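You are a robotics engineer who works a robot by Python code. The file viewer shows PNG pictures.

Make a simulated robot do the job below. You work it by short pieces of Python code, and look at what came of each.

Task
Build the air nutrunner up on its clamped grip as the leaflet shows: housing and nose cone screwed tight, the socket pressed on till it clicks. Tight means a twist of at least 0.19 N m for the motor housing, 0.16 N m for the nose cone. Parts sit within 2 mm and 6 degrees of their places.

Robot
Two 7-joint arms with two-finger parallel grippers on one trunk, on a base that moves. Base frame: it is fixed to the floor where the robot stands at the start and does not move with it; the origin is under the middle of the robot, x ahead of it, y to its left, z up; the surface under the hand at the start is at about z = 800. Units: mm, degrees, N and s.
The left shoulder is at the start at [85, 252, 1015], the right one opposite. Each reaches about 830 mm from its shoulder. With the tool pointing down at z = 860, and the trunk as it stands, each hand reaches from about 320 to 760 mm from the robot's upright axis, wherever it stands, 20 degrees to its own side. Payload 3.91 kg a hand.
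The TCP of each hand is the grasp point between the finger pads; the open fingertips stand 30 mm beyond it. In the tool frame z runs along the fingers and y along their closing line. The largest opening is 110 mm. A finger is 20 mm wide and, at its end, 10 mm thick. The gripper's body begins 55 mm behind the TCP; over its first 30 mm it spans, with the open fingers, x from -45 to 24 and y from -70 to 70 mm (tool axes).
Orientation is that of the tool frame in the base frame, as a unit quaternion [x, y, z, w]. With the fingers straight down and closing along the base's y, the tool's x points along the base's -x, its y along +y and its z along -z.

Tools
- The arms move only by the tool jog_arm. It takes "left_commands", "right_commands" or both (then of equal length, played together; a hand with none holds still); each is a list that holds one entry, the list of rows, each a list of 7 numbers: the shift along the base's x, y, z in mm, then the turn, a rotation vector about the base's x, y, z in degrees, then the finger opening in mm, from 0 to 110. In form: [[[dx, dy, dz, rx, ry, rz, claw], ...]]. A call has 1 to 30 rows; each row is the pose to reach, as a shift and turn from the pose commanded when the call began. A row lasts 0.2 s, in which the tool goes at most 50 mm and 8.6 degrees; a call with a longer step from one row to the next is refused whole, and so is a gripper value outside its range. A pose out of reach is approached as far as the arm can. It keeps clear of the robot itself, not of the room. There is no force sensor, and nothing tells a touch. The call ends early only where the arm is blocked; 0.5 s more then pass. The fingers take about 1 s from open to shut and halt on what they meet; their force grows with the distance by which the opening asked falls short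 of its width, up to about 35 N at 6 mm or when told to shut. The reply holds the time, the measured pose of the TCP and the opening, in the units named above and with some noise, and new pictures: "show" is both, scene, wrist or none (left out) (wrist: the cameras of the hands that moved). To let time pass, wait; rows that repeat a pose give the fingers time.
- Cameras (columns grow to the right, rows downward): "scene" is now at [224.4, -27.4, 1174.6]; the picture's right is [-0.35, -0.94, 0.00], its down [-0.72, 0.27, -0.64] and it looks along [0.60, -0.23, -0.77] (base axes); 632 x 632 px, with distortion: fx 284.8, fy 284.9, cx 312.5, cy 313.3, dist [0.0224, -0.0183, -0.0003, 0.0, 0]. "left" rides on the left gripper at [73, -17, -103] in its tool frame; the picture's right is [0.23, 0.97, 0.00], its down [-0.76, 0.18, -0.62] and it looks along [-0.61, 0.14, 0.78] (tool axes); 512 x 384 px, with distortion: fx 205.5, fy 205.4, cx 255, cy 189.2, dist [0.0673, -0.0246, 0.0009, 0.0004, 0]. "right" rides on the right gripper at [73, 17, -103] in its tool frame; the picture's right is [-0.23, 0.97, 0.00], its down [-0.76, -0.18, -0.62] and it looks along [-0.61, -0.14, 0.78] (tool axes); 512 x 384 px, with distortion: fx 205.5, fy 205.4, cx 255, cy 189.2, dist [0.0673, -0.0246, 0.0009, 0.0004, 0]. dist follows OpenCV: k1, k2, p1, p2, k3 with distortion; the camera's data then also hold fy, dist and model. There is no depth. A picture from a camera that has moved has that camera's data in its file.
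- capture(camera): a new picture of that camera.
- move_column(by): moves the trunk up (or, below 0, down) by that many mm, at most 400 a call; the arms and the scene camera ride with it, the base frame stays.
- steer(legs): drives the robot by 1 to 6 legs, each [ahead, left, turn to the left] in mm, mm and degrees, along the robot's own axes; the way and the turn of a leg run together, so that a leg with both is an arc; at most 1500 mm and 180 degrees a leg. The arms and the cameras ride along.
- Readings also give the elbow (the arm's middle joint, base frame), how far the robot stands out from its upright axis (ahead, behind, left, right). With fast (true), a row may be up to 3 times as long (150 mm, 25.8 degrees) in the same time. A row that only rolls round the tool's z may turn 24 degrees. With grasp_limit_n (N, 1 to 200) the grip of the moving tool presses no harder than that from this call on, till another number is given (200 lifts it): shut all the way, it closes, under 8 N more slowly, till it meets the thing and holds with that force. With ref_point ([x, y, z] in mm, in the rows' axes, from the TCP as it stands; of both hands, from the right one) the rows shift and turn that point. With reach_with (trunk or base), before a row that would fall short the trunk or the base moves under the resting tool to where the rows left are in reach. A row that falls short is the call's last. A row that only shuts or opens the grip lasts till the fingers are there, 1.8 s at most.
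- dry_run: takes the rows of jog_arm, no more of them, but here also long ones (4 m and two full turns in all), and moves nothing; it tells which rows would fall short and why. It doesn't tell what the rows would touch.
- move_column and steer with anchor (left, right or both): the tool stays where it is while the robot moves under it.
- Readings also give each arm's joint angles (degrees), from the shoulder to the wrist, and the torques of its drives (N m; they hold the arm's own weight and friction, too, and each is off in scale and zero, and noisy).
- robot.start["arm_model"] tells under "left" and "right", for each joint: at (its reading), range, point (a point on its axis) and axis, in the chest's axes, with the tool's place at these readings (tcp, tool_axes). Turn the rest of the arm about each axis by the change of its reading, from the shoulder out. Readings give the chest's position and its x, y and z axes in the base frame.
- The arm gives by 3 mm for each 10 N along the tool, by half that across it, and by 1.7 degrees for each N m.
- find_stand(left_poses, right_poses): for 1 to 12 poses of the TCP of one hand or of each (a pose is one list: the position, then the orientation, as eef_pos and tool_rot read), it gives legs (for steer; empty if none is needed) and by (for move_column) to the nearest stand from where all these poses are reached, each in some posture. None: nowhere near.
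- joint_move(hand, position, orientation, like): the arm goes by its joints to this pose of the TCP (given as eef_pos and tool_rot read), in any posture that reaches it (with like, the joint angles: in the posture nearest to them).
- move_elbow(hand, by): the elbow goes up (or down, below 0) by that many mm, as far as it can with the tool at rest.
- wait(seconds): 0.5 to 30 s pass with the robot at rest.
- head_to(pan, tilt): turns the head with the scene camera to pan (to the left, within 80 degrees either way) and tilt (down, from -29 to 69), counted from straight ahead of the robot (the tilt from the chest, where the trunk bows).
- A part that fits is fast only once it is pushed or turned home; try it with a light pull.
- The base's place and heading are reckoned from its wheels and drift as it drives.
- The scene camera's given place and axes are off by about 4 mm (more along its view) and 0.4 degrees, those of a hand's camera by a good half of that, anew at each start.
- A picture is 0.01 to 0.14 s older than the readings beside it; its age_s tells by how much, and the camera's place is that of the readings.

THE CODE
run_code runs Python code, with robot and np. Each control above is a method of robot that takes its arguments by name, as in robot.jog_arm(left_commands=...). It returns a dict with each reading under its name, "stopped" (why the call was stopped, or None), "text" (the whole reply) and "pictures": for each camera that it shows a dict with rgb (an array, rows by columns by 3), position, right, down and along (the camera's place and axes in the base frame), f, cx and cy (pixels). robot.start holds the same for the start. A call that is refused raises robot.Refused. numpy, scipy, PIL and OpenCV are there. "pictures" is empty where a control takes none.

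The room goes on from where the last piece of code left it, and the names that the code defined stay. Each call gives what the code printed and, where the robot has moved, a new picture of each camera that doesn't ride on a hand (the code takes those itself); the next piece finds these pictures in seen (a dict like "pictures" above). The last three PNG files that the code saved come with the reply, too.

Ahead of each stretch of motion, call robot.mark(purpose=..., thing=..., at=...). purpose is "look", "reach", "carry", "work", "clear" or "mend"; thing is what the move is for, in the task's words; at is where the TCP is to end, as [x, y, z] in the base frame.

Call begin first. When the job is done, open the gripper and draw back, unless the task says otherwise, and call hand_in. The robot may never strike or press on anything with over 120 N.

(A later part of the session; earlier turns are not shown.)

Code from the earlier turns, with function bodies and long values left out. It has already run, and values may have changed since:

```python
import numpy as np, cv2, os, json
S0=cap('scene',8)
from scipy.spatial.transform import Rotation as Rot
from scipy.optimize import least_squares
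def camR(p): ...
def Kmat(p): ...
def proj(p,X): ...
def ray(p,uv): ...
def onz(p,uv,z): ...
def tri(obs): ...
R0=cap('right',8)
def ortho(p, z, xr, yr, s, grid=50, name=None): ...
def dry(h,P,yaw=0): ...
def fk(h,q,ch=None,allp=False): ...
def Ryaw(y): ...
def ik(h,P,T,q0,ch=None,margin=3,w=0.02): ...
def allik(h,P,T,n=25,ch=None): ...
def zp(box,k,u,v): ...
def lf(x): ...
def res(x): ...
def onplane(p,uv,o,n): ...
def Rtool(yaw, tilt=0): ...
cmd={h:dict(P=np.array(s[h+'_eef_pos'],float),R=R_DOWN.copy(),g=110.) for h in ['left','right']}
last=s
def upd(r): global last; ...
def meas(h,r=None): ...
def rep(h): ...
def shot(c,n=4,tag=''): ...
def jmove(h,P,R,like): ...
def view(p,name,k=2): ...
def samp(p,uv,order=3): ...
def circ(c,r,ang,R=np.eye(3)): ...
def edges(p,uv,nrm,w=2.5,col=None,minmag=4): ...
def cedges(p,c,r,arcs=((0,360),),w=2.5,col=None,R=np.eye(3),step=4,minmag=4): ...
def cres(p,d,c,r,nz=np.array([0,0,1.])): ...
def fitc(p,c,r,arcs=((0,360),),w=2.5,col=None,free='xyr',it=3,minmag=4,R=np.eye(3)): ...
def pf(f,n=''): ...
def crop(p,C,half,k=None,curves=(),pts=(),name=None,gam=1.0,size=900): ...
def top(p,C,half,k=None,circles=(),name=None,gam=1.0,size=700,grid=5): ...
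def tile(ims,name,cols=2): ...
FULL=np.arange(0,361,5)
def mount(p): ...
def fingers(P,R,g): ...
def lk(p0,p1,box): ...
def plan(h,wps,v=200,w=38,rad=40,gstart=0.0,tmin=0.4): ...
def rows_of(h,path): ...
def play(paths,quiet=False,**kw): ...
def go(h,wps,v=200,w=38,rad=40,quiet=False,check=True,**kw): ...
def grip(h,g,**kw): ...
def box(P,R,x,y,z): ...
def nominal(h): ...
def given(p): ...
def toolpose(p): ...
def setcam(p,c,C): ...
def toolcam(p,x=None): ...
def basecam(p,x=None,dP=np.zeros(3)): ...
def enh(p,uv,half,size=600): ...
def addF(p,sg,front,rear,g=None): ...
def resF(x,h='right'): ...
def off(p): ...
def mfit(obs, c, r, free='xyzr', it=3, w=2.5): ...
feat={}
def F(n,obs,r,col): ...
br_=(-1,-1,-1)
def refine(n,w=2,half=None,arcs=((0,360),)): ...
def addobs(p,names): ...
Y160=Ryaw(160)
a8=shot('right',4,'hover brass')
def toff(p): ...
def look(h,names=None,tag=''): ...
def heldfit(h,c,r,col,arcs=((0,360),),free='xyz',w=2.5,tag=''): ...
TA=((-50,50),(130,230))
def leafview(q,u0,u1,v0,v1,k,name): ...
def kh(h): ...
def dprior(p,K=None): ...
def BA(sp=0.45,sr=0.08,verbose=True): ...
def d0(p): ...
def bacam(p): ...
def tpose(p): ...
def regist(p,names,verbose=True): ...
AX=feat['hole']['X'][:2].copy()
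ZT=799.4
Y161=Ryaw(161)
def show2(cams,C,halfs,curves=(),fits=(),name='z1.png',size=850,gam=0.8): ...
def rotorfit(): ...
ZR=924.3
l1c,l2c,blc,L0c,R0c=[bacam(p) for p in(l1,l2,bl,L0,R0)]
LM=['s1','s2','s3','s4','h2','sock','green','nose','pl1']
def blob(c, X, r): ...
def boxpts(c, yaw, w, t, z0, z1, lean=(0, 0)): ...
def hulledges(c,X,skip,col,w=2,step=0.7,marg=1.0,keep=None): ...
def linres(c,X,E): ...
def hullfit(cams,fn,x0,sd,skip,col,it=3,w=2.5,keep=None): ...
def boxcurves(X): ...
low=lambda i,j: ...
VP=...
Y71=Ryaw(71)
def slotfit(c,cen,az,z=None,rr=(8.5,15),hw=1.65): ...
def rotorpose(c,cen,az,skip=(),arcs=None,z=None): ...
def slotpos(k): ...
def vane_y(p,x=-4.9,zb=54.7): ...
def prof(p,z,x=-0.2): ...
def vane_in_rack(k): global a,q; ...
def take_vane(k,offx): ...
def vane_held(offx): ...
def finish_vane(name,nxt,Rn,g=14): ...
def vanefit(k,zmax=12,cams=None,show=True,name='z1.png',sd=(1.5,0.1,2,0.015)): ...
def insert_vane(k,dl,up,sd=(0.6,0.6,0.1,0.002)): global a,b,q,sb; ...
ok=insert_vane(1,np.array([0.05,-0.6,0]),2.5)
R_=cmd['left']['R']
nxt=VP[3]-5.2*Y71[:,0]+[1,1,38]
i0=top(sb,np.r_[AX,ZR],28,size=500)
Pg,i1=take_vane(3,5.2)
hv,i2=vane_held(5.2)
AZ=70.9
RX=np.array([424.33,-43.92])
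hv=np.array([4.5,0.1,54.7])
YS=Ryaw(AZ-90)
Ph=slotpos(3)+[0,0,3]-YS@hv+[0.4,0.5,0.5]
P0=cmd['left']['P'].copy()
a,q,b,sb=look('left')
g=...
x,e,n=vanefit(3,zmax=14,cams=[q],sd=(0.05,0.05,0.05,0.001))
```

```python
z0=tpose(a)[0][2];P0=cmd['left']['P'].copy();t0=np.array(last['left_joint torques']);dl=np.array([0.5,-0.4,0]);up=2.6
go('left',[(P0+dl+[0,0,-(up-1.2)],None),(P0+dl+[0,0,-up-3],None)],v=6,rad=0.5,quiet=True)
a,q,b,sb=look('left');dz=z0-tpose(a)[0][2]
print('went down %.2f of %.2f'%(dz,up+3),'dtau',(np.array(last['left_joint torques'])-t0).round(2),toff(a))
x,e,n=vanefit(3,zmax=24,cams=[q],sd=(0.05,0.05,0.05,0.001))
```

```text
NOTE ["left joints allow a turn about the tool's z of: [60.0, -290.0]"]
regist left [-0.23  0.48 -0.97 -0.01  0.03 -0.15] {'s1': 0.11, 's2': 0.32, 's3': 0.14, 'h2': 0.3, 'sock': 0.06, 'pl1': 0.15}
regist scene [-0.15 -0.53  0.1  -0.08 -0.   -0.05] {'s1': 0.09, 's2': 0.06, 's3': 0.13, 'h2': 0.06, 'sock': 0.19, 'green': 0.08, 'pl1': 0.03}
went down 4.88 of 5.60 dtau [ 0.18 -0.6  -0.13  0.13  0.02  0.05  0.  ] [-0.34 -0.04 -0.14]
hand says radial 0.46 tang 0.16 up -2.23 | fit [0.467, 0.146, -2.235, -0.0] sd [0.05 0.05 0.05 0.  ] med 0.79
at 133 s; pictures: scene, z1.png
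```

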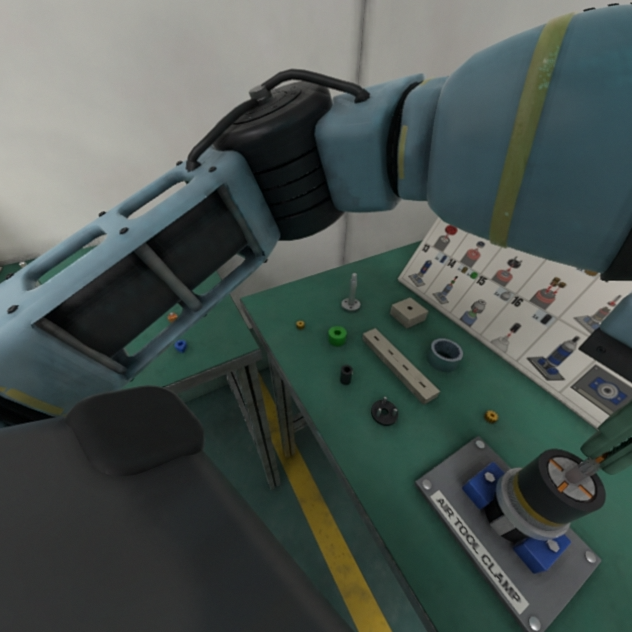

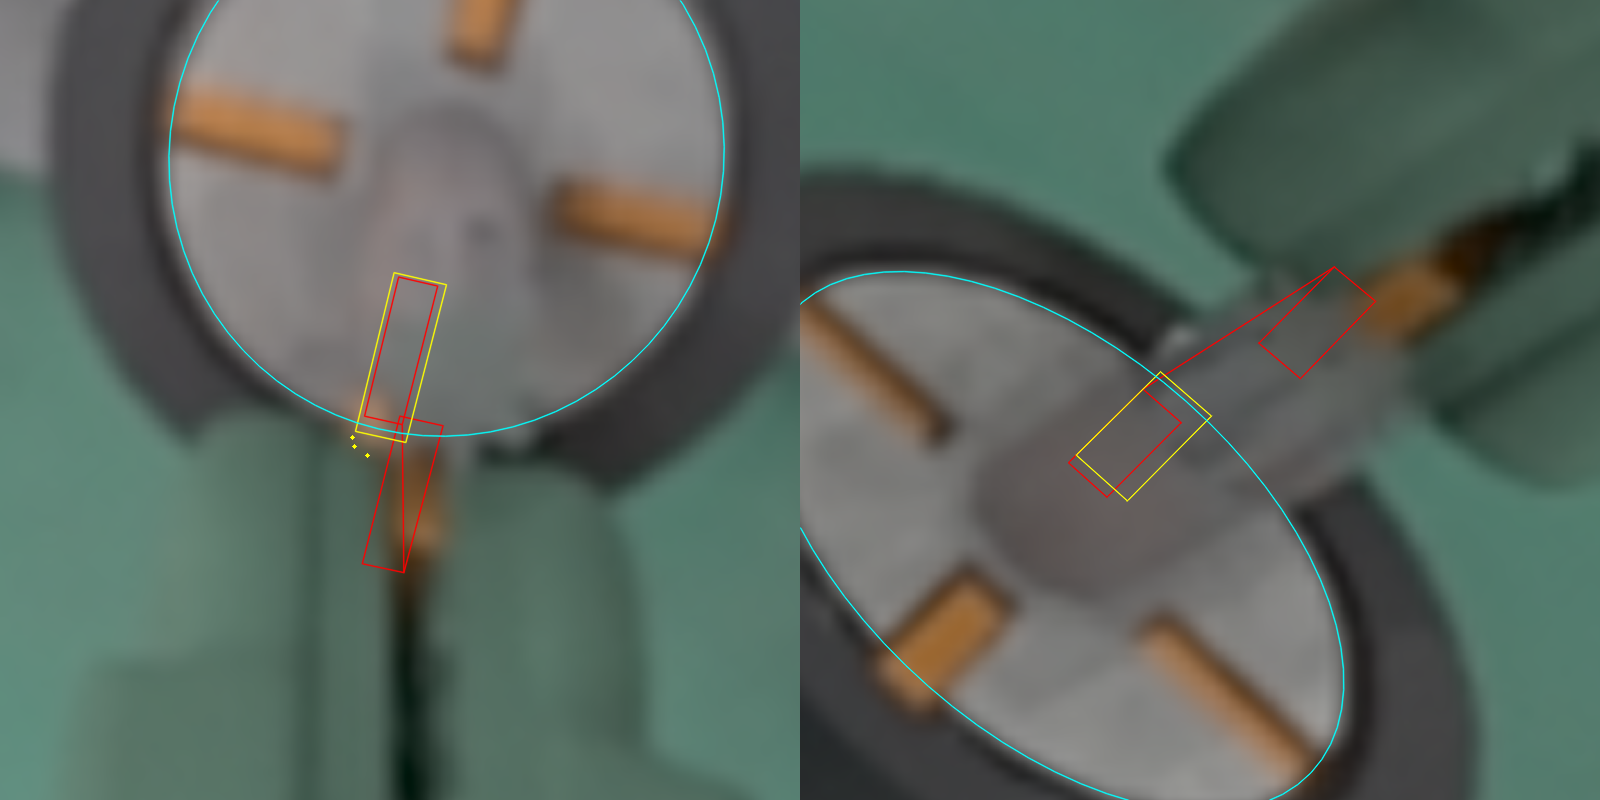

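```python
P0=cmd['left']['P'].copy();R_=cmd['left']['R']
go('left',[(P0+[0,0,-20],None)],v=25,quiet=True)
nxt=np.array([450,185,900.])
robot.mark(purpose='clear',thing='fourth vane',at=np.round(nxt,1).tolist())
P0=cmd['left']['P'].copy()
play({'left':[(P0,R_,12),(P0,R_,12)]+[(P,R,14 if P[1]<10 else 56) for P,R,_ in plan('left',[(P0+[0,0,48],None),(nxt+[-3,-60,70],Ryaw(-19)),(nxt,Ryaw(-19))],v=200,w=40,rad=25)]})
b=shot('scene',8);sb=regist(b,LM,False);i0=top(sb,np.r_[AX,ZR],28,size=600)
print(rotorpose(sb,RX,AZ))
lpark=shot('left',8,'park');view(lpark,'z2.png')
ared=shot('right',6,'hover red');q=bacam(ared)
RED=np.array([-1,0.7,0.4])
i1=crop(q,feat['red']['X'],48,size=600,curves=[circ(feat['red']['X'],24,FULL)])
tile([i0,i1],'z1.png');view(ared,'z3.png');
```

```text
NOTE ["left joints allow a turn about the tool's z of: [60.0, -290.0]"]
NOTE ["left joints allow a turn about the tool's z of: [40.0, -300.0]"]
left t 138.2 pos [450.5 185.4 899.6] err [ 0.5  0.4 -0.4] rot err [-0.13 -0.09 -0.  ] open 56.1 stopped None
   q [132.2, 45.7, -83.8, 118.7, -80.3, 97.3, -125.2] tau [14.48, -1.47, 8.31, -0.62, -0.04, 0.25, 0.14] chest [69.3, 0.5, 1021.9] [-3.2, 0.6, 0.3]
rotor [424.34 -43.93 924.3 ] r 16.58 med 0.06 n 68 slots(off,width) [[-0.66, 2.53], [0.04, 3.93], [0.87, 2.14], [nan, nan]]
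(array([424.34, -43.93]), np.float64(71.29963291925347))
at 138 s; pictures: scene, z2.png, z1.png, z3.png
```

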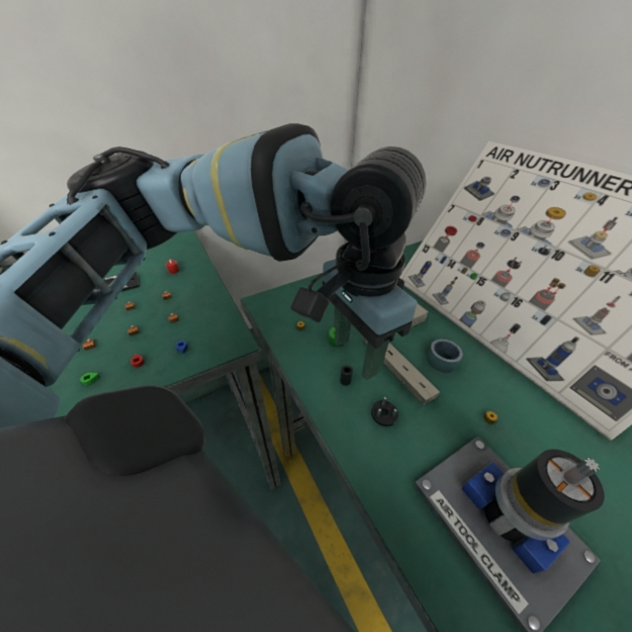

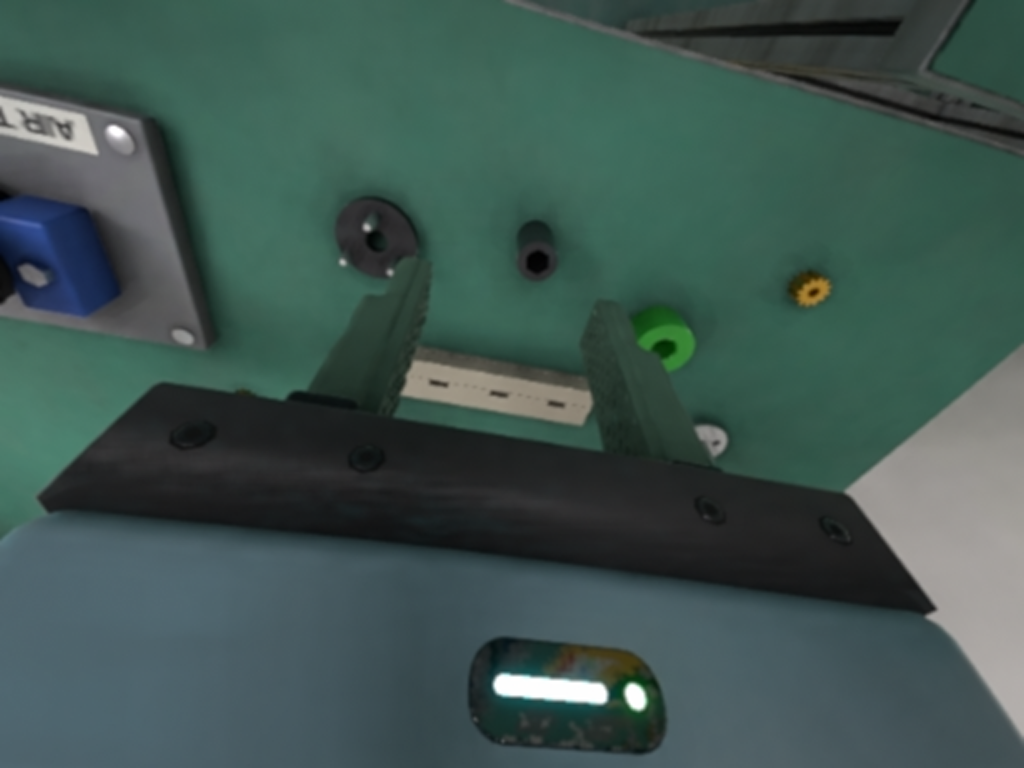

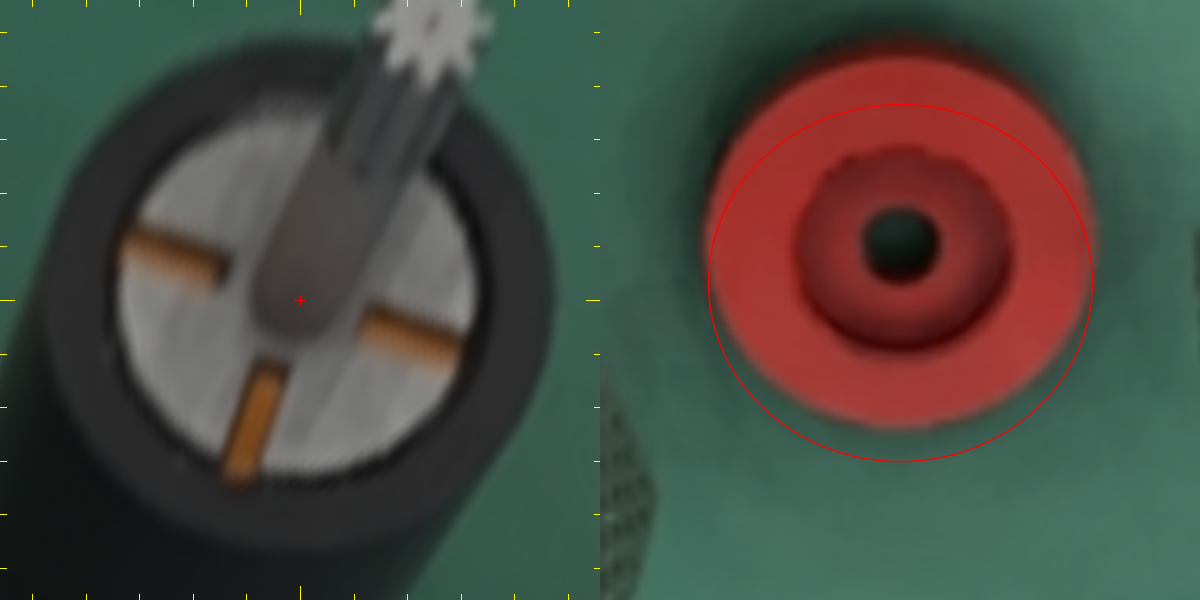

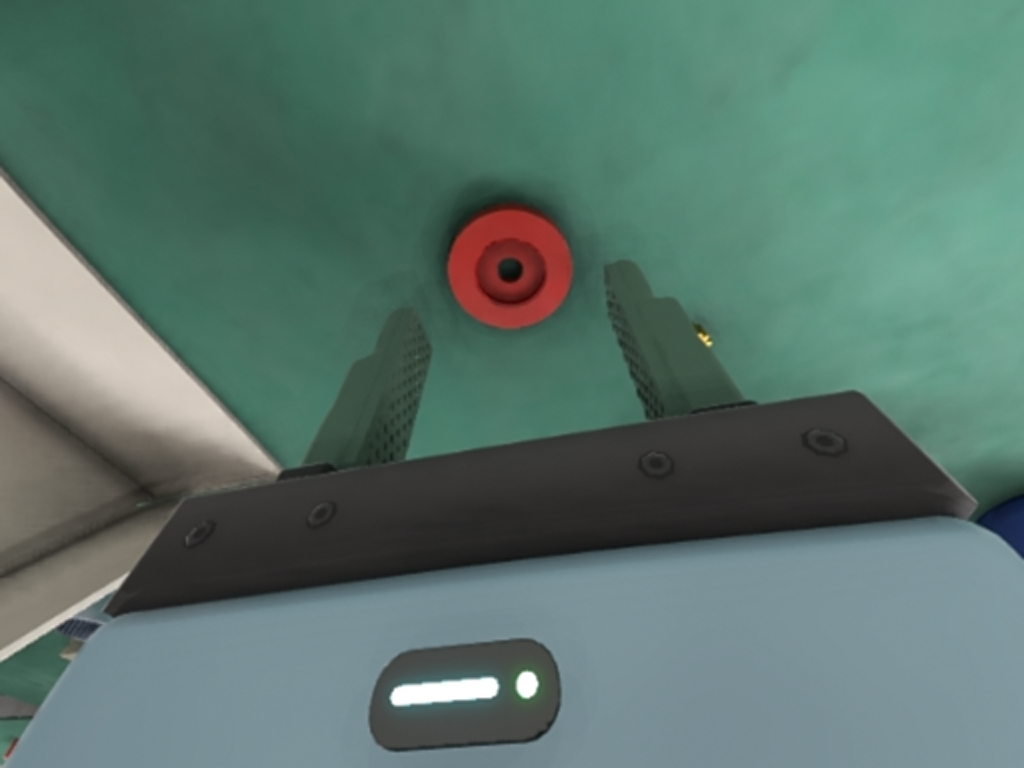

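```python
q=bacam(ared)
for z in(807.5,809.5,811.5):
    g=fitc(q,[651.5,-307.8,z],24,w=4,col=(-1,0.2,0.1),it=4);pf(g)
m=mfit([(q,((0,360),),(-1,0.2,0.1)),(bacam(R0),((-100,60),),(-1,0.2,0.1)),(bacam(S0),((-100,60),),(-1,0.2,0.1))],g['c'],24,w=3,free='xyz');pf(m)
g=fitc(q,m['c'],24,w=2,col=(-1,0.2,0.1),free='xyz');pf(g)
for z in (803,805,807):pf(fitc(q,np.r_[g['c'][:2],z],5.4,w=2,col=(1,0,0)),'hole')
for z in (798,799.4,801):pf(fitc(q,np.r_[g['c'][:2],z],24,w=2,col=(-1,0.5,0.3),arcs=((-70,30),),free='xy',minmag=2),'foot')
print(toff(ared))
```

```text
c [ 650.47 -308.48  807.5 ] r 24.21 rms 0.08 med 0.06 n 90
 c [ 651.23 -308.97  809.5 ] r 23.89 rms 0.08 med 0.05 n 90
 c [ 651.99 -309.46  811.5 ] r 23.57 rms 0.08 med 0.05 n 90
 c [ 650.79 -308.66  808.34] r 24.00 rms 0.14 med 0.11 n 170
 c [ 650.98 -308.81  808.83] r 24.00 rms 0.08 med 0.06 n 90
hole c [ 650.39 -308.41  803.  ] r 5.13 rms 0.12 med 0.08 n 90
hole c [ 651.12 -308.89  805.  ] r 5.06 rms 0.11 med 0.08 n 90
hole c [ 651.86 -309.37  807.  ] r 5.00 rms 0.11 med 0.07 n 90
foot c [ 649.49 -309.23  798.  ] r 24.00 rms 0.46 med 0.28 n 14
foot c [ 649.79 -309.61  799.4 ] r 24.00 rms 0.41 med 0.26 n 13
foot c [ 649.99 -309.91  801.  ] r 24.00 rms 0.47 med 0.34 n 13
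[-0.75 -0.55 -0.26]
at 138 s; pictures: none, as the robot has not moved
```

```python
RD=(-1,0.2,0.1)
robot.mark(purpose='reach',thing='red end plate',at=[651,-308.8,831])
Pg=np.array([650.95,-308.8,808.7-7.6+30])-toff(ared)
go('right',[(Pg+[0,0,14],Y160,58),(Pg,Y160,58)],v=60,quiet=True)
grip('right',0,grasp_limit_n=30,quiet=True);print(last['right_opening'])
robot.mark(purpose='look',thing='stack on the grip',at=Pg.round(1).tolist())
upd(robot.head_to(pan=34,tilt=42))
robot.mark(purpose='carry',thing='red end plate',at=[424.3,-44,956])
go('right',[(Pg+[-2,2,45],None)],v=60)
p_,qq,g=heldfit('right',[0,0,22.4],24,RD,TA);held=g['c'].copy()
crop(qq,held,50,size=700,curves=[circ(held,24,FULL)],name='z1.png');
```

```text
NOTE ["right joints allow a turn about the tool's z of: [120.0, -220.0]"]
NOTE ["right joints allow a turn about the tool's z of: [120.0, -220.0]"]
46.7
NOTE ["right joints allow a turn about the tool's z of: [120.0, -220.0]"]
right t 143.3 pos [ 650.6 -306.6  877. ] err [ 0.9  -0.35  0.64] rot err [ 0.    0.   -0.15] open 46.7 stopped None
   q [130.7, 37.0, -89.8, 66.0, -87.4, 95.1, 49.2] tau [20.28, 0.03, 7.25, -1.0, 0.0, 0.31, 0.02] chest [69.4, 0.5, 1021.9] [-3.2, 0.6, 0.3]
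in tool c [ 1.89  0.35 18.94] r 24.00 rms 0.24 med 0.07 n 32
at 143 s; pictures: scene, z1.png
```

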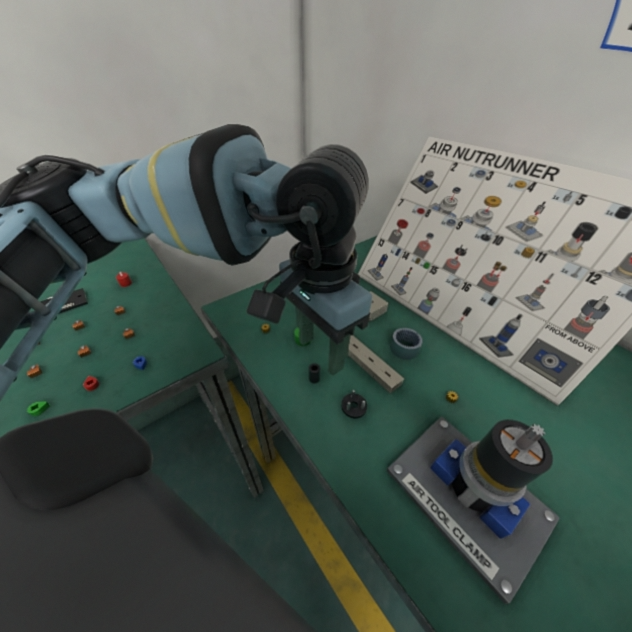

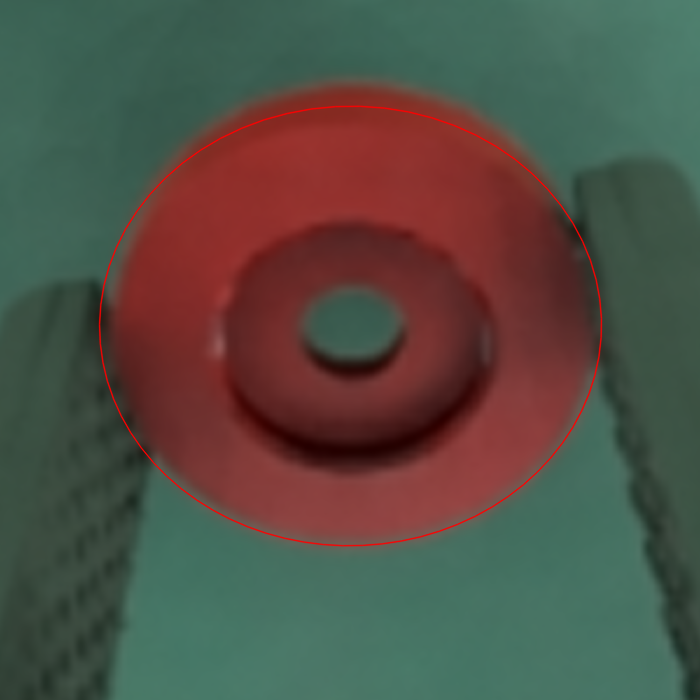

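```python
def axfit(items,c0,w=2.2,it=3,sdz=None,R=np.eye(3),minmag=3):
    # items: (cam,dz,r,arcs,col); coaxial circles, offsets dz along R[:,2]
    c0=np.array(c0,float);c=c0.copy()
    for k in range(it):
        E=[cedges(p,c+dz*R[:,2],r,arcs,w if k==0 else 1.4,col,R,minmag=minmag) for p,dz,r,arcs,col in items]
        D=[ray(i[0],e) if len(e) else None for i,e in zip(items,E)]
        def parts(v): return [cres(p,d,v+dz*R[:,2],r,R[:,2])*p['f']/np.linalg.norm(p['position']-v) if d is not None else np.zeros(0) for (p,dz,r,_,_),d in zip(items,D)]
        o=least_squares(lambda v:np.concatenate(parts(v)+([[(v[2]-c0[2])/sdz*1.0]] if sdz else [])),c,loss='soft_l1',f_scale=0.2);c=o.x
    print('axfit',c,[('%.2f/%d'%(np.median(x),len(x)) if len(x) else '-') for x in parts(c)])
    axfit.last=(items,E,c,R);return c
def axshow(cams,halfs,name='z1.png',size=800,gam=0.75,dz=0,extra=()):
    items,E,c,R=axfit.last
    tile([crop(cam,c+[0,0,dz],h,size=size,gam=gam,curves=[circ(c+i[1]*R[:,2],i[2],FULL,R) for i in items if i[0] is cam]+list(extra),pts=[e for i,e in zip(items,E) if i[0] is cam and len(e)]) for cam,h in zip(cams,halfs)],name)
RS=(-1,0.7,0.4)
held=axfit([(qq,0,24,((110,250),),RS),(qq,9.2,24,((-55,55),),RS),(qq,9.2,5.2,((110,250),),-np.array(RS))],[0,0,22.4])
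axshow([qq],[50],'z2.png')
Ph=np.r_[RX,952.7+3+9.2]-Y160@held+[0.4,0.3,0.4]
P0=cmd['right']['P'].copy()
go('right',[(P0+[-50,60,80],None),(Ph+[8,-12,24],None),(Ph+[0,0,14],None),(Ph,None)],v=150,rad=30)
a,q,b,sb=look('right');P,R=tpose(a);c0=P+R@held;print(c0,toff(a))
c=axfit([(q,0,24,((105,215),),RS),(q,-9.2,24,((-70,30),),RS),(sb,0,24,((-40,20),),RS),(sb,-9.2,24,((120,230),),RS)],c0)
axshow([q,sb],[70,65],dz=-15)
```

```text
axfit [-1.45 -0.11 23.27] ['-0.12/35', '0.15/28', '1.17/35']
NOTE ["right joints allow a turn about the tool's z of: [70.0, -280.0]"]
right t 146.7 pos [425.7 -44.7 987.9] err [-0.36 -0.48 -0.67] rot err [ 0.    0.   -0.28] open 46.7 stopped None
   q [144.5, 21.2, -82.2, 106.1, -68.3, 98.8, 107.9] tau [15.35, 2.17, 7.41, -2.95, -0.08, 0.17, -0.05] chest [69.4, 0.4, 1022.2] [-3.2, 0.6, 0.3]
regist right [-0.05 -0.41 -0.06  0.02 -0.03  0.04] {'s1': 0.18, 's2': 0.43, 's4': 0.1, 'h2': 0.29, 'sock': 0.3, 'green': 0.08, 'nose': 0.48, 'pl1': 0.16}
regist scene [ 0.03 -0.44 -0.05 -0.07  0.01 -0.05] {'s1': 0.12, 's2': 0.09, 's3': 0.13, 's4': 0.06, 'h2': 0.13, 'sock': 0.02, 'pl1': 0.08}
[424.57 -44.1  964.44] [-0.16 -0.47 -0.86]
axfit [425.32 -44.37 965.42] ['-0.18/28', '-0.42/25', '-0.14/15', '-0.29/28']
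at 147 s; pictures: scene, z2.png, z1.png
```

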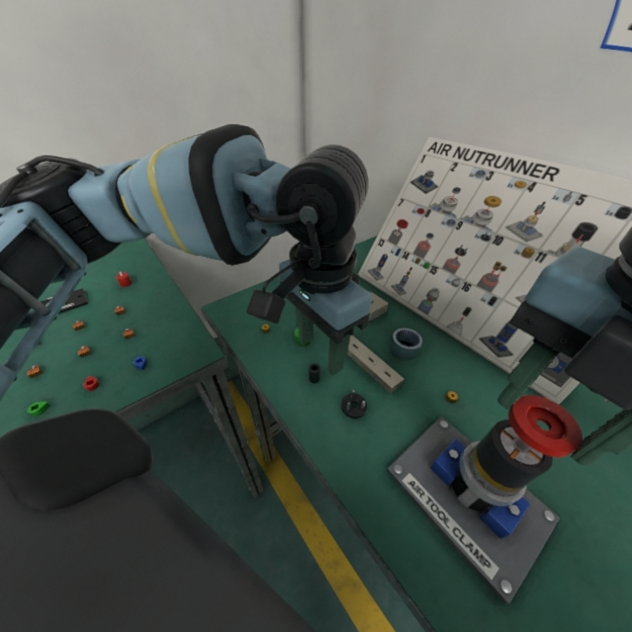

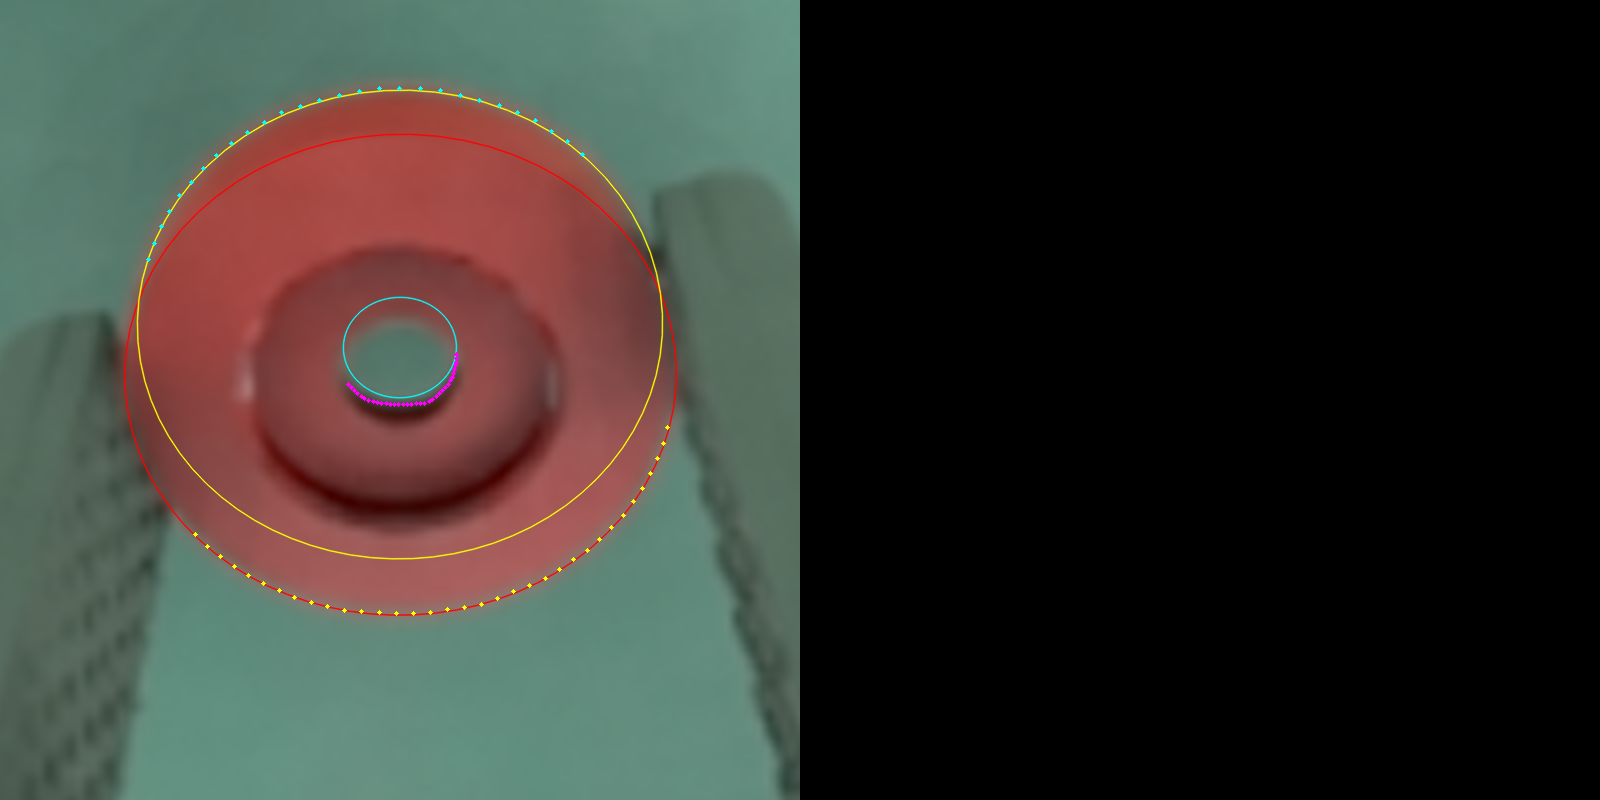

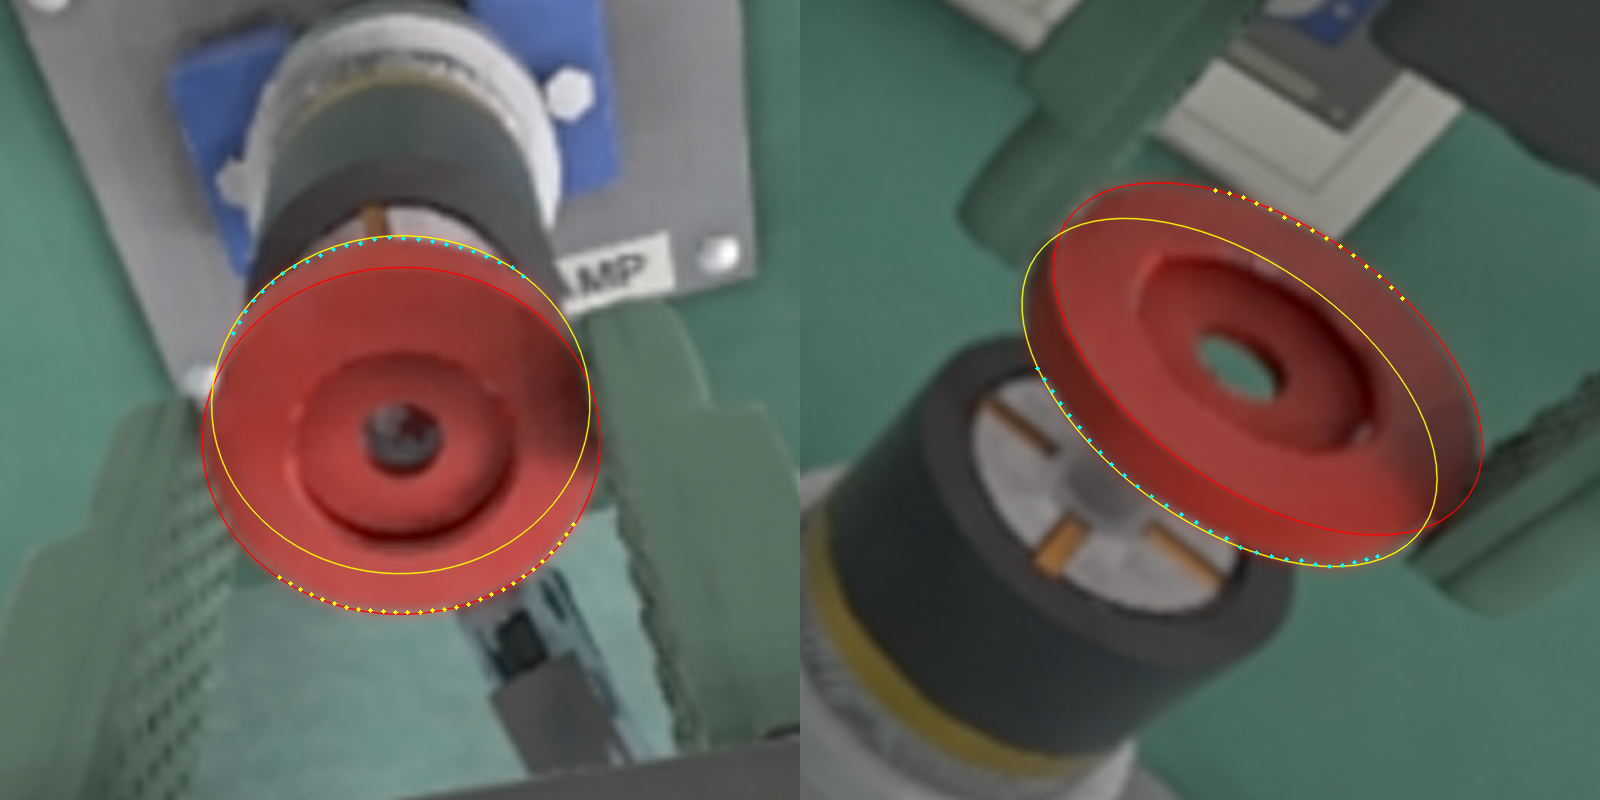

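```python
c=axfit([(q,0,24,((105,215),),RS),(q,-8,24,((-70,30),),RS),(sb,0,24,((-40,20),),RS),(sb,-8,24,((120,230),),RS)],c)
c2=axfit([(q,0,14.3,((110,210),),(1,0.3,0.3)),(q,-4,5.4,((-70,30),),-np.array(RS)),(sb,-4,5.4,((120,230),),-np.array(RS)),(sb,0,14.3,((-50,40),),(1,0.3,0.3))],c)
axshow([q,sb],[40,35],dz=-4)
rotorpose(sb,RX,AZ,arcs=[(AZ+10,AZ+80),(AZ+100,AZ+170)])
pf(fitc(q,np.r_[RX,ZR],16.55,arcs=[(AZ+225,AZ+260),(AZ+280,AZ+300)],col=br_,w=1.8,free='x',minmag=3))
```

```text
axfit [425.22 -44.38 965.08] ['0.04/28', '0.10/25', '0.25/15', '0.21/28']
axfit [424.58 -43.91 964.05] ['0.11/11', '-0.02/25', '-0.95/5', '-0.07/23']
rotor [424.35 -44.05 924.3 ] r 16.63 med 0.06 n 36 slots(off,width) [[-0.06, 3.25], [0.04, 3.98], [0.85, 2.32], [nan, nan]]
 c [424.66 -43.92 924.3 ] r 16.55 rms 0.21 med 0.22 n 14
at 147 s; pictures: z1.png
```

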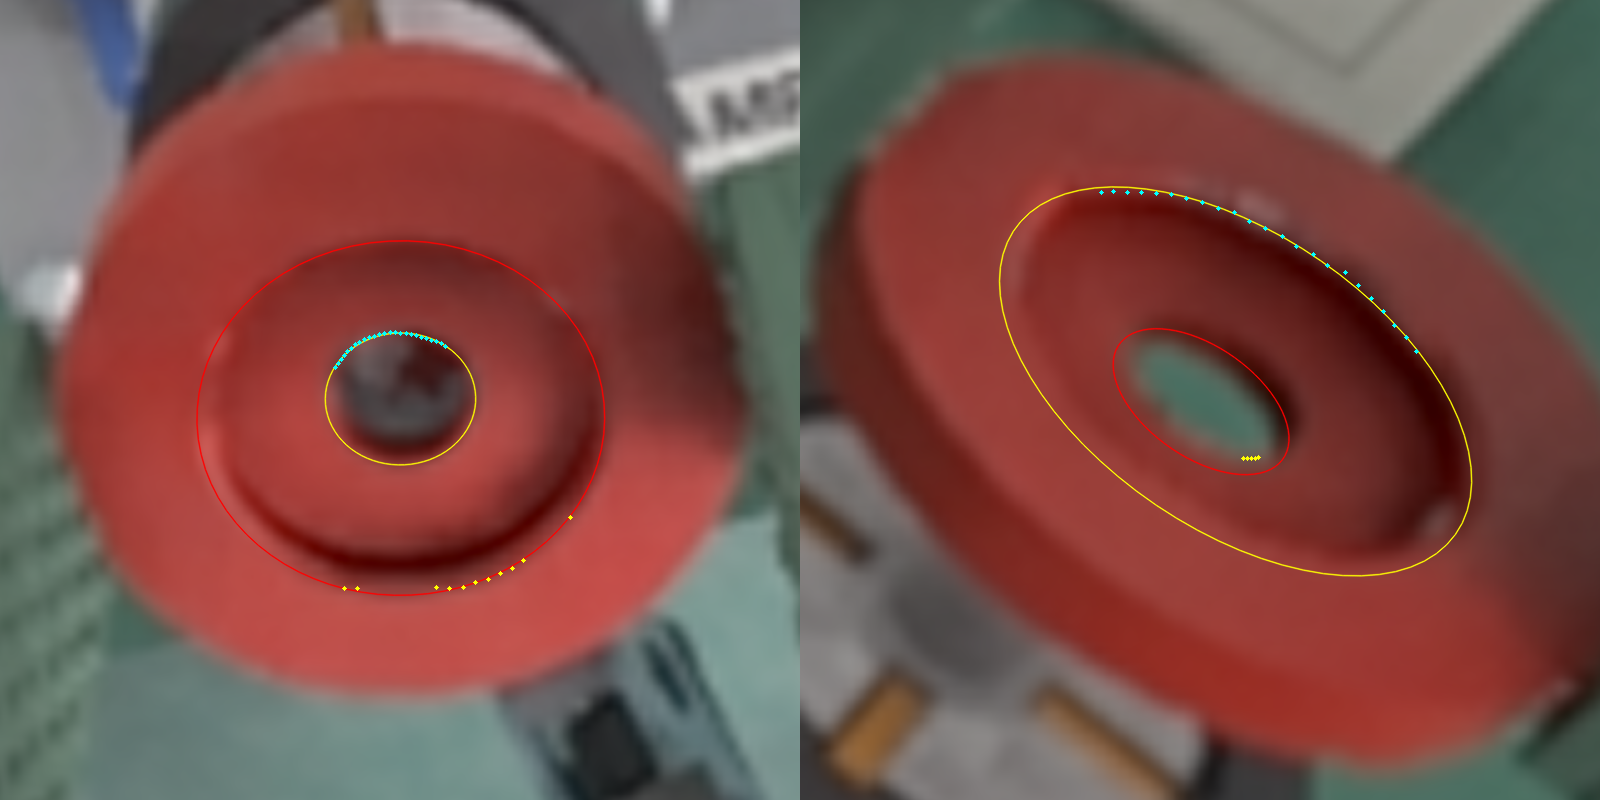

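```python
def step_in(h,dl,up,depth=3):
    global a,q,b,sb
    z0=tpose(a)[0][2];P0=cmd[h]['P'].copy();t0=np.array(last[h+'_joint torques']);dl=np.r_[dl,0]
    go(h,[(P0+dl+[0,0,-max(up-1.2,0.3)],None),(P0+dl+[0,0,-up-depth],None)],v=7,rad=0.5,quiet=True)
    a,q,b,sb=look(h);dz=z0-tpose(a)[0][2]
    print('went down %.2f of %.2f'%(dz,up+depth),'dtau',(np.array(last[h+'_joint torques'])-t0).round(2),toff(a))
    return dz
def redfit(c): return axfit([(q,0,24,((105,215),),RS),(q,-8.4,24,((-70,30),),RS),(sb,0,24,((-40,20),),RS),(sb,-8.4,24,((120,230),),RS)],c)
dz=step_in('right',[-0.7,0.1],4.1)
c=redfit(c+[-0.7,0.3,-dz]);axshow([q,sb],[50,45],dz=-6)
```

```text
NOTE ["right joints allow a turn about the tool's z of: [70.0, -280.0]"]
regist right [-0.13 -0.51  0.25  0.06 -0.03  0.06] {'s1': 0.17, 's2': 0.33, 's3': 0.43, 's4': 0.34, 'h2': 0.31, 'green': 0.08, 'nose': 0.45, 'pl1': 0.28}
regist scene [-0.   -0.47 -0.03 -0.06  0.02 -0.05] {'s1': 0.12, 's2': 0.09, 's3': 0.15, 's4': 0.06, 'h2': 0.11, 'sock': 0.01, 'pl1': 0.07}
went down 6.51 of 7.10 dtau [-0.09  0.18  0.    0.07  0.02  0.03  0.06] [-0.22 -0.71 -0.27]
axfit [424.41 -44.46 958.66] ['0.02/28', '0.08/25', '0.12/15', '0.11/27']
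at 149 s; pictures: scene, z1.png
```

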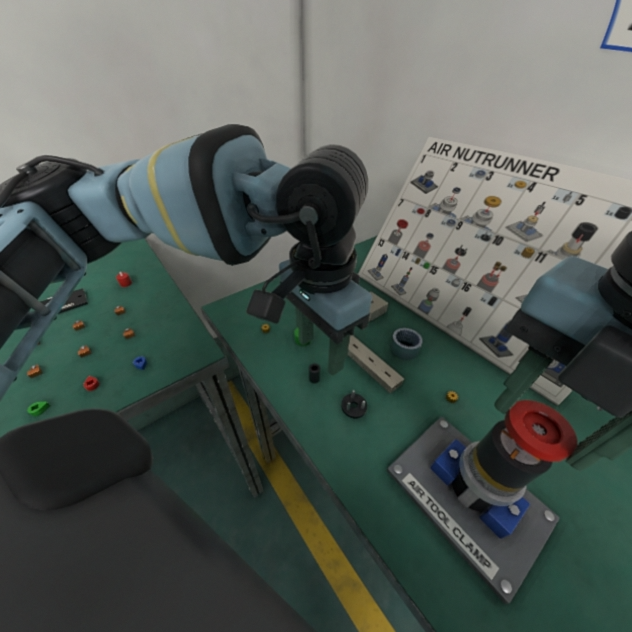

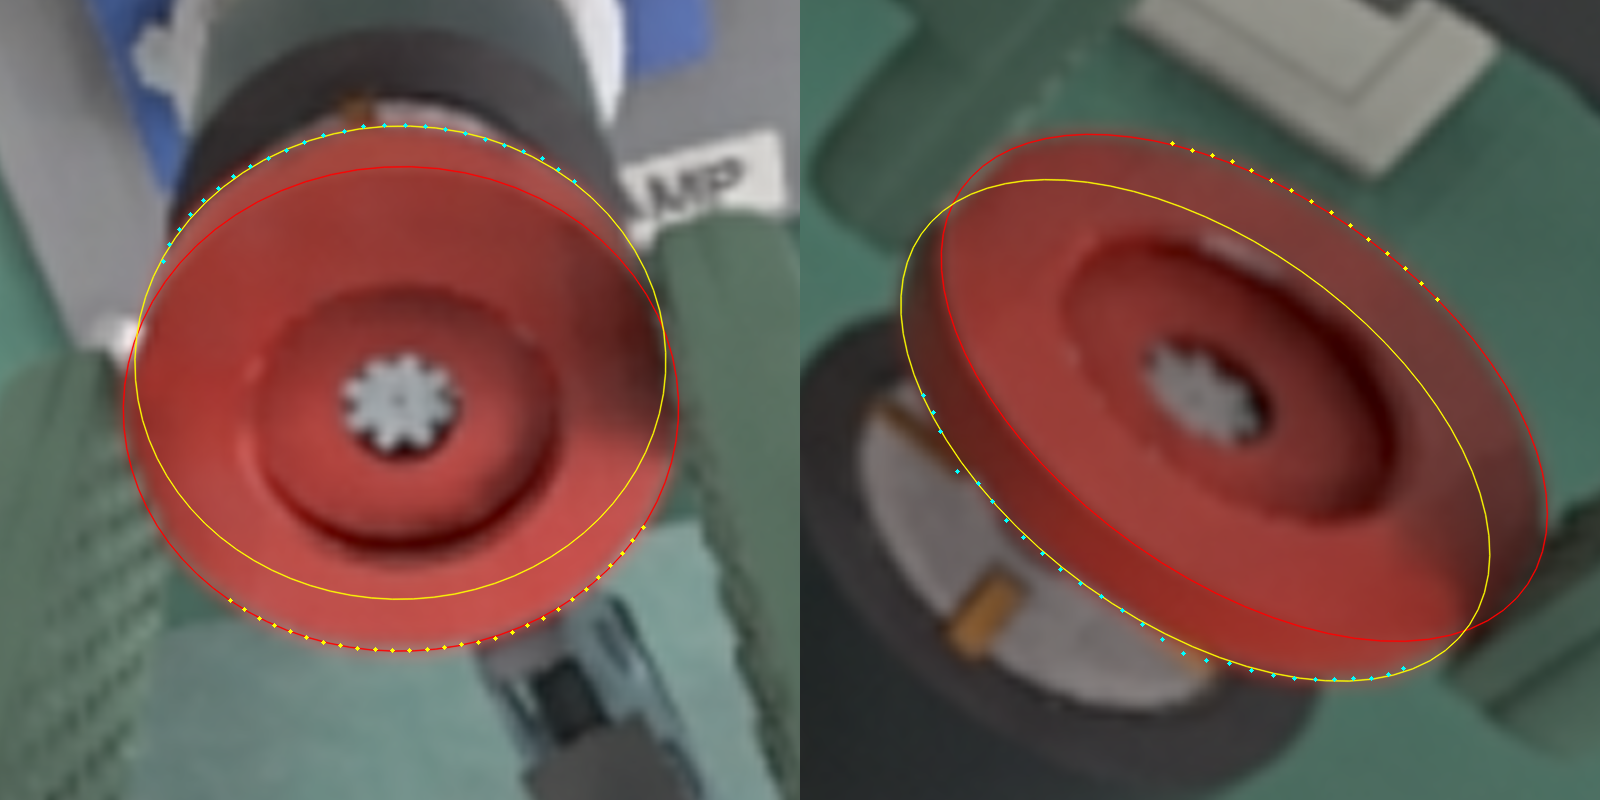

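```python
P0=cmd['right']['P'].copy();z0=tpose(a)[0][2];t0=np.array(last['right_joint torques'])
go('right',[(P0+[0,0.15,-25.7],None)],v=25,quiet=True)
a,q,b,sb=look('right');dz=z0-tpose(a)[0][2];print(dz,(np.array(last['right_joint torques'])-t0).round(2),toff(a))
c=redfit(c+[0,0.2,-dz]);axshow([q,sb],[50,45],dz=-3)
```

```text
NOTE ["right joints allow a turn about the tool's z of: [70.0, -280.0]"]
regist right [-0.33 -0.22  0.31  0.01 -0.02  0.03] {'s1': 0.23, 's2': 0.1, 's4': 0.24, 'h2': 0.16, 'sock': 0.15, 'green': 0.12, 'pl1': 0.1}
regist scene [ 0.11 -0.39 -0.18 -0.08  0.02 -0.05] {'s1': 0.12, 's2': 0.1, 's3': 0.18, 's4': 0.07, 'h2': 0.2, 'sock': 0.05, 'pl1': 0.13}
25.093216441762706 [-1.18 -0.61 -0.98  0.54  0.03 -0.02 -0.04] [-0.54 -0.58  0.34]
axfit [424.07 -44.27 933.42] ['0.14/28', '0.19/25', '0.13/15', '0.21/28']
at 150 s; pictures: scene, z1.png
```

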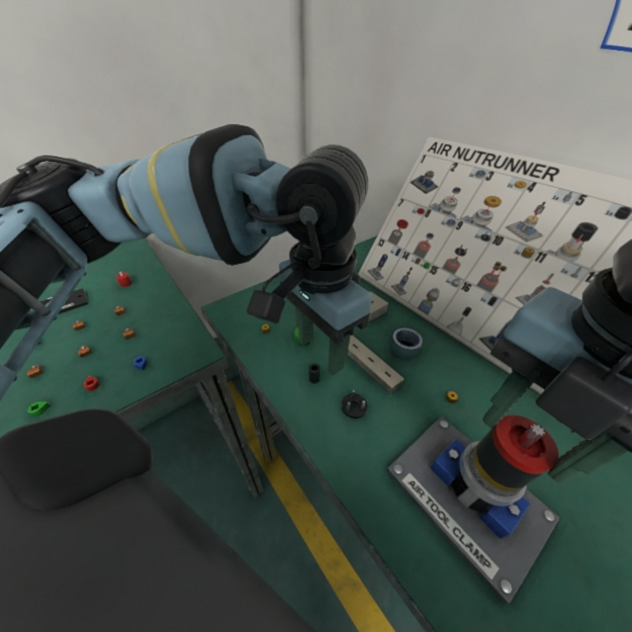

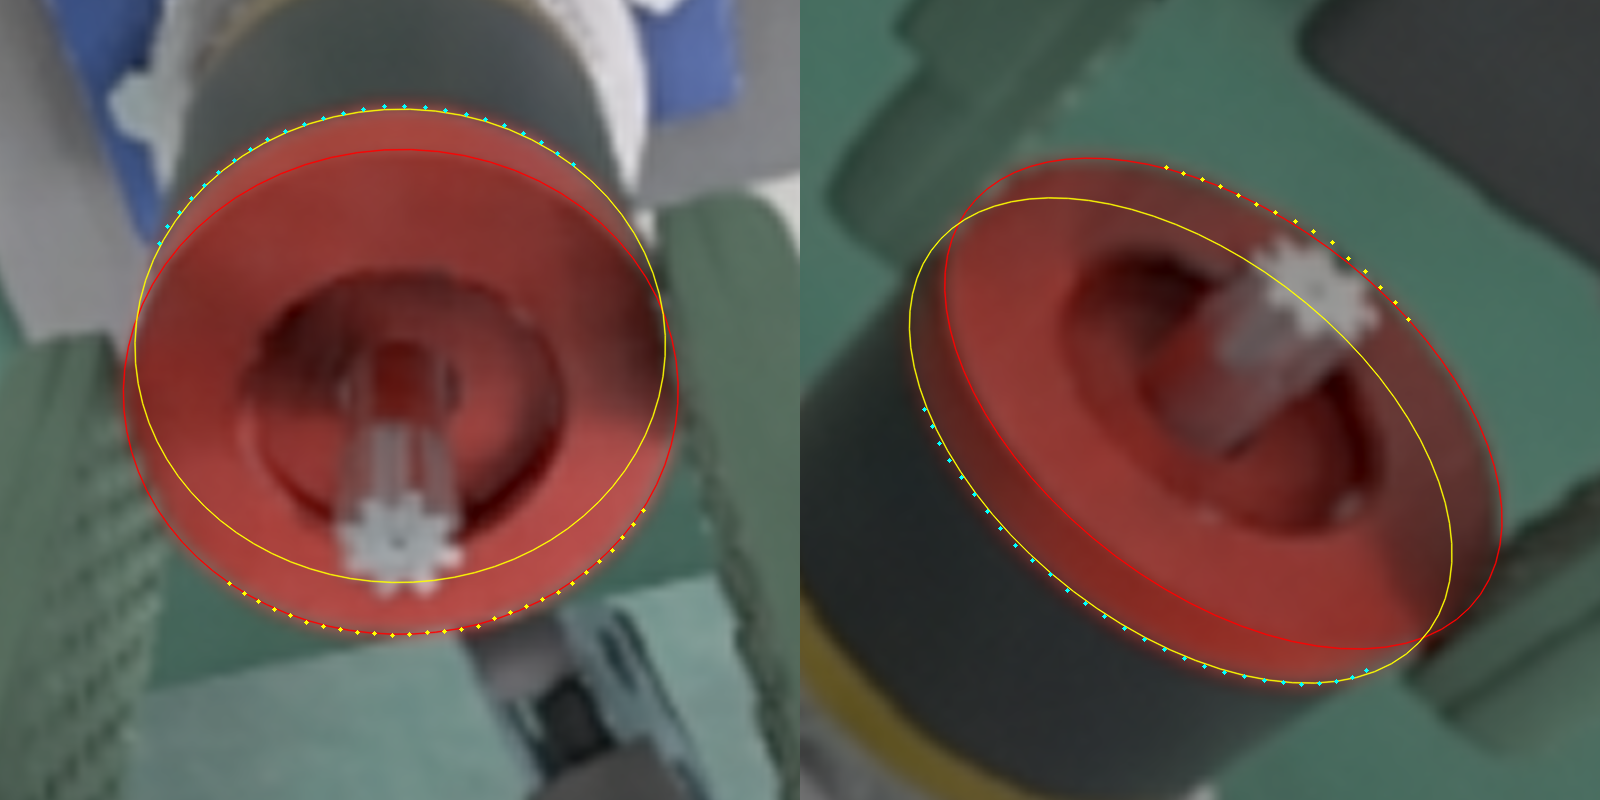

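```python
ZP=933.4
def az(c,uv): d=ray(c,uv)[0];return c['position'][:2],d[:2]/np.linalg.norm(d[:2])
def cross2(A,B): t=np.linalg.solve(np.c_[A[1],-B[1]],B[0]-A[0]);return A[0]+t[0]*A[1]
D_=np.array([0.945,-0.328]);U_=np.array([0.328,0.945])
print('floor corner from left cam',onz(L0c,(286.5,193),0),onz(L0c,(286.5,193),0)[:2]@D_)
for uv in[(366,20),(345,265)]:
    X=cross2(az(blc,uv),az(L0c,(290,218)));print(X,X@D_,X@U_)
print('floor-wall line',[ (onz(L0c,uv,0)[:2]@D_).round() for uv in[(258,181),(280,191)]])
print('table back edge',onz(bacam(S0),(497,212),ZT)[:2]@D_,'bearing',np.array([680,-466.5])@D_)
crop(L0c,(280,195),50,size=700,name='z1.png');
```

```text
floor corner from left cam [1339.37  805.88    0.  ] 1001.3728619793641
[1200.98  730.21] 895.4117495775404 1083.9709168848046
[1237.67  748.12] 924.2092514154209 1112.930663358305
floor-wall line [np.float64(1022.0), np.float64(1012.0)]
table back edge 841.310706967628 bearing 795.6120000000001
at 150 s; pictures: z1.png
```

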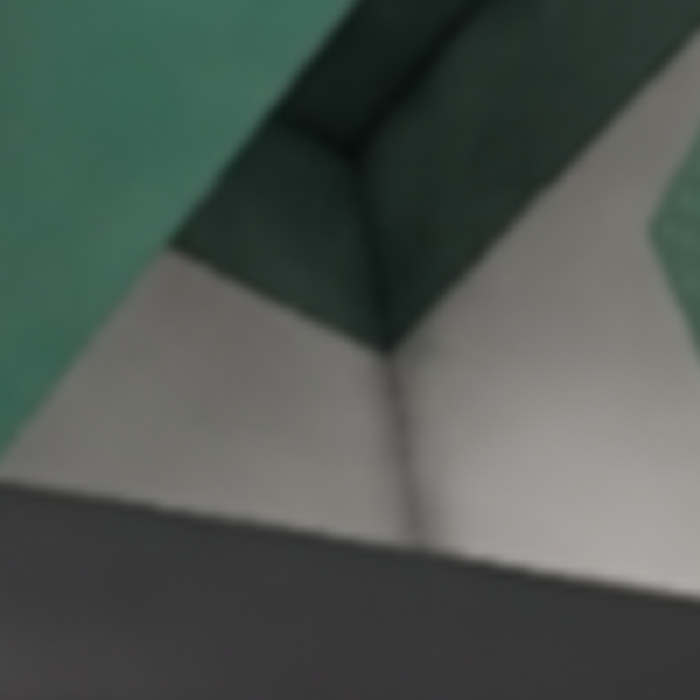

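```python
X=onz(L0c,(280.7,166.7),0);print(X,X[:2]@D_)
s0=bacam(S0);g=fitc(s0,[680,-466.5,807.4],13.5,w=3,col=br_);pf(g)
a8c=bacam(a8);g=fitc(a8c,[680,-466.5,807.4],13,w=4,col=br_);pf(g)
def dryto(h,wps):
    rows=[[float(x) for x in np.r_[np.array(P)-cmd[h]['P'],Rot.from_matrix(R@cmd[h]['R'].T).as_rotvec(degrees=True),40]] for P,R in wps]
    return robot.dry_run(**{h+'_commands':[rows]})['text']
Y120=Ryaw(120)
print(dryto('right',[([424,-44,1010],Y160),([660,-440,900],Y120),([679,-466,858],Y120),([679,-466,833],Y120)]))
print(ik('right',np.array([679,-466,833.]),Y120,np.array([128,40,-90,30,-88,92,60.])))
print(ik('right',np.array([632,-588,845.]),Y120,np.array([128,40,-90,30,-88,92,60.])))
```

```text
[1120.56  689.5     0.  ] 832.7697447822095
 c [ 677.   -464.85  807.4 ] r 12.99 rms 1.44 med 0.56 n 89
 c [ 679.87 -467.09  807.4 ] r 13.13 rms 0.05 med 0.04 n 31
every row is in reach
(array([126.63,  35.54, -91.06,  32.63, -89.18,  90.91,  57.09]), np.float64(0.0005835328848157663))
(array([127.92,  39.35, -91.5 ,  16.12, -89.66,  92.13,  36.76]), np.float64(0.054933375719582074))
at 150 s; pictures: scene
```

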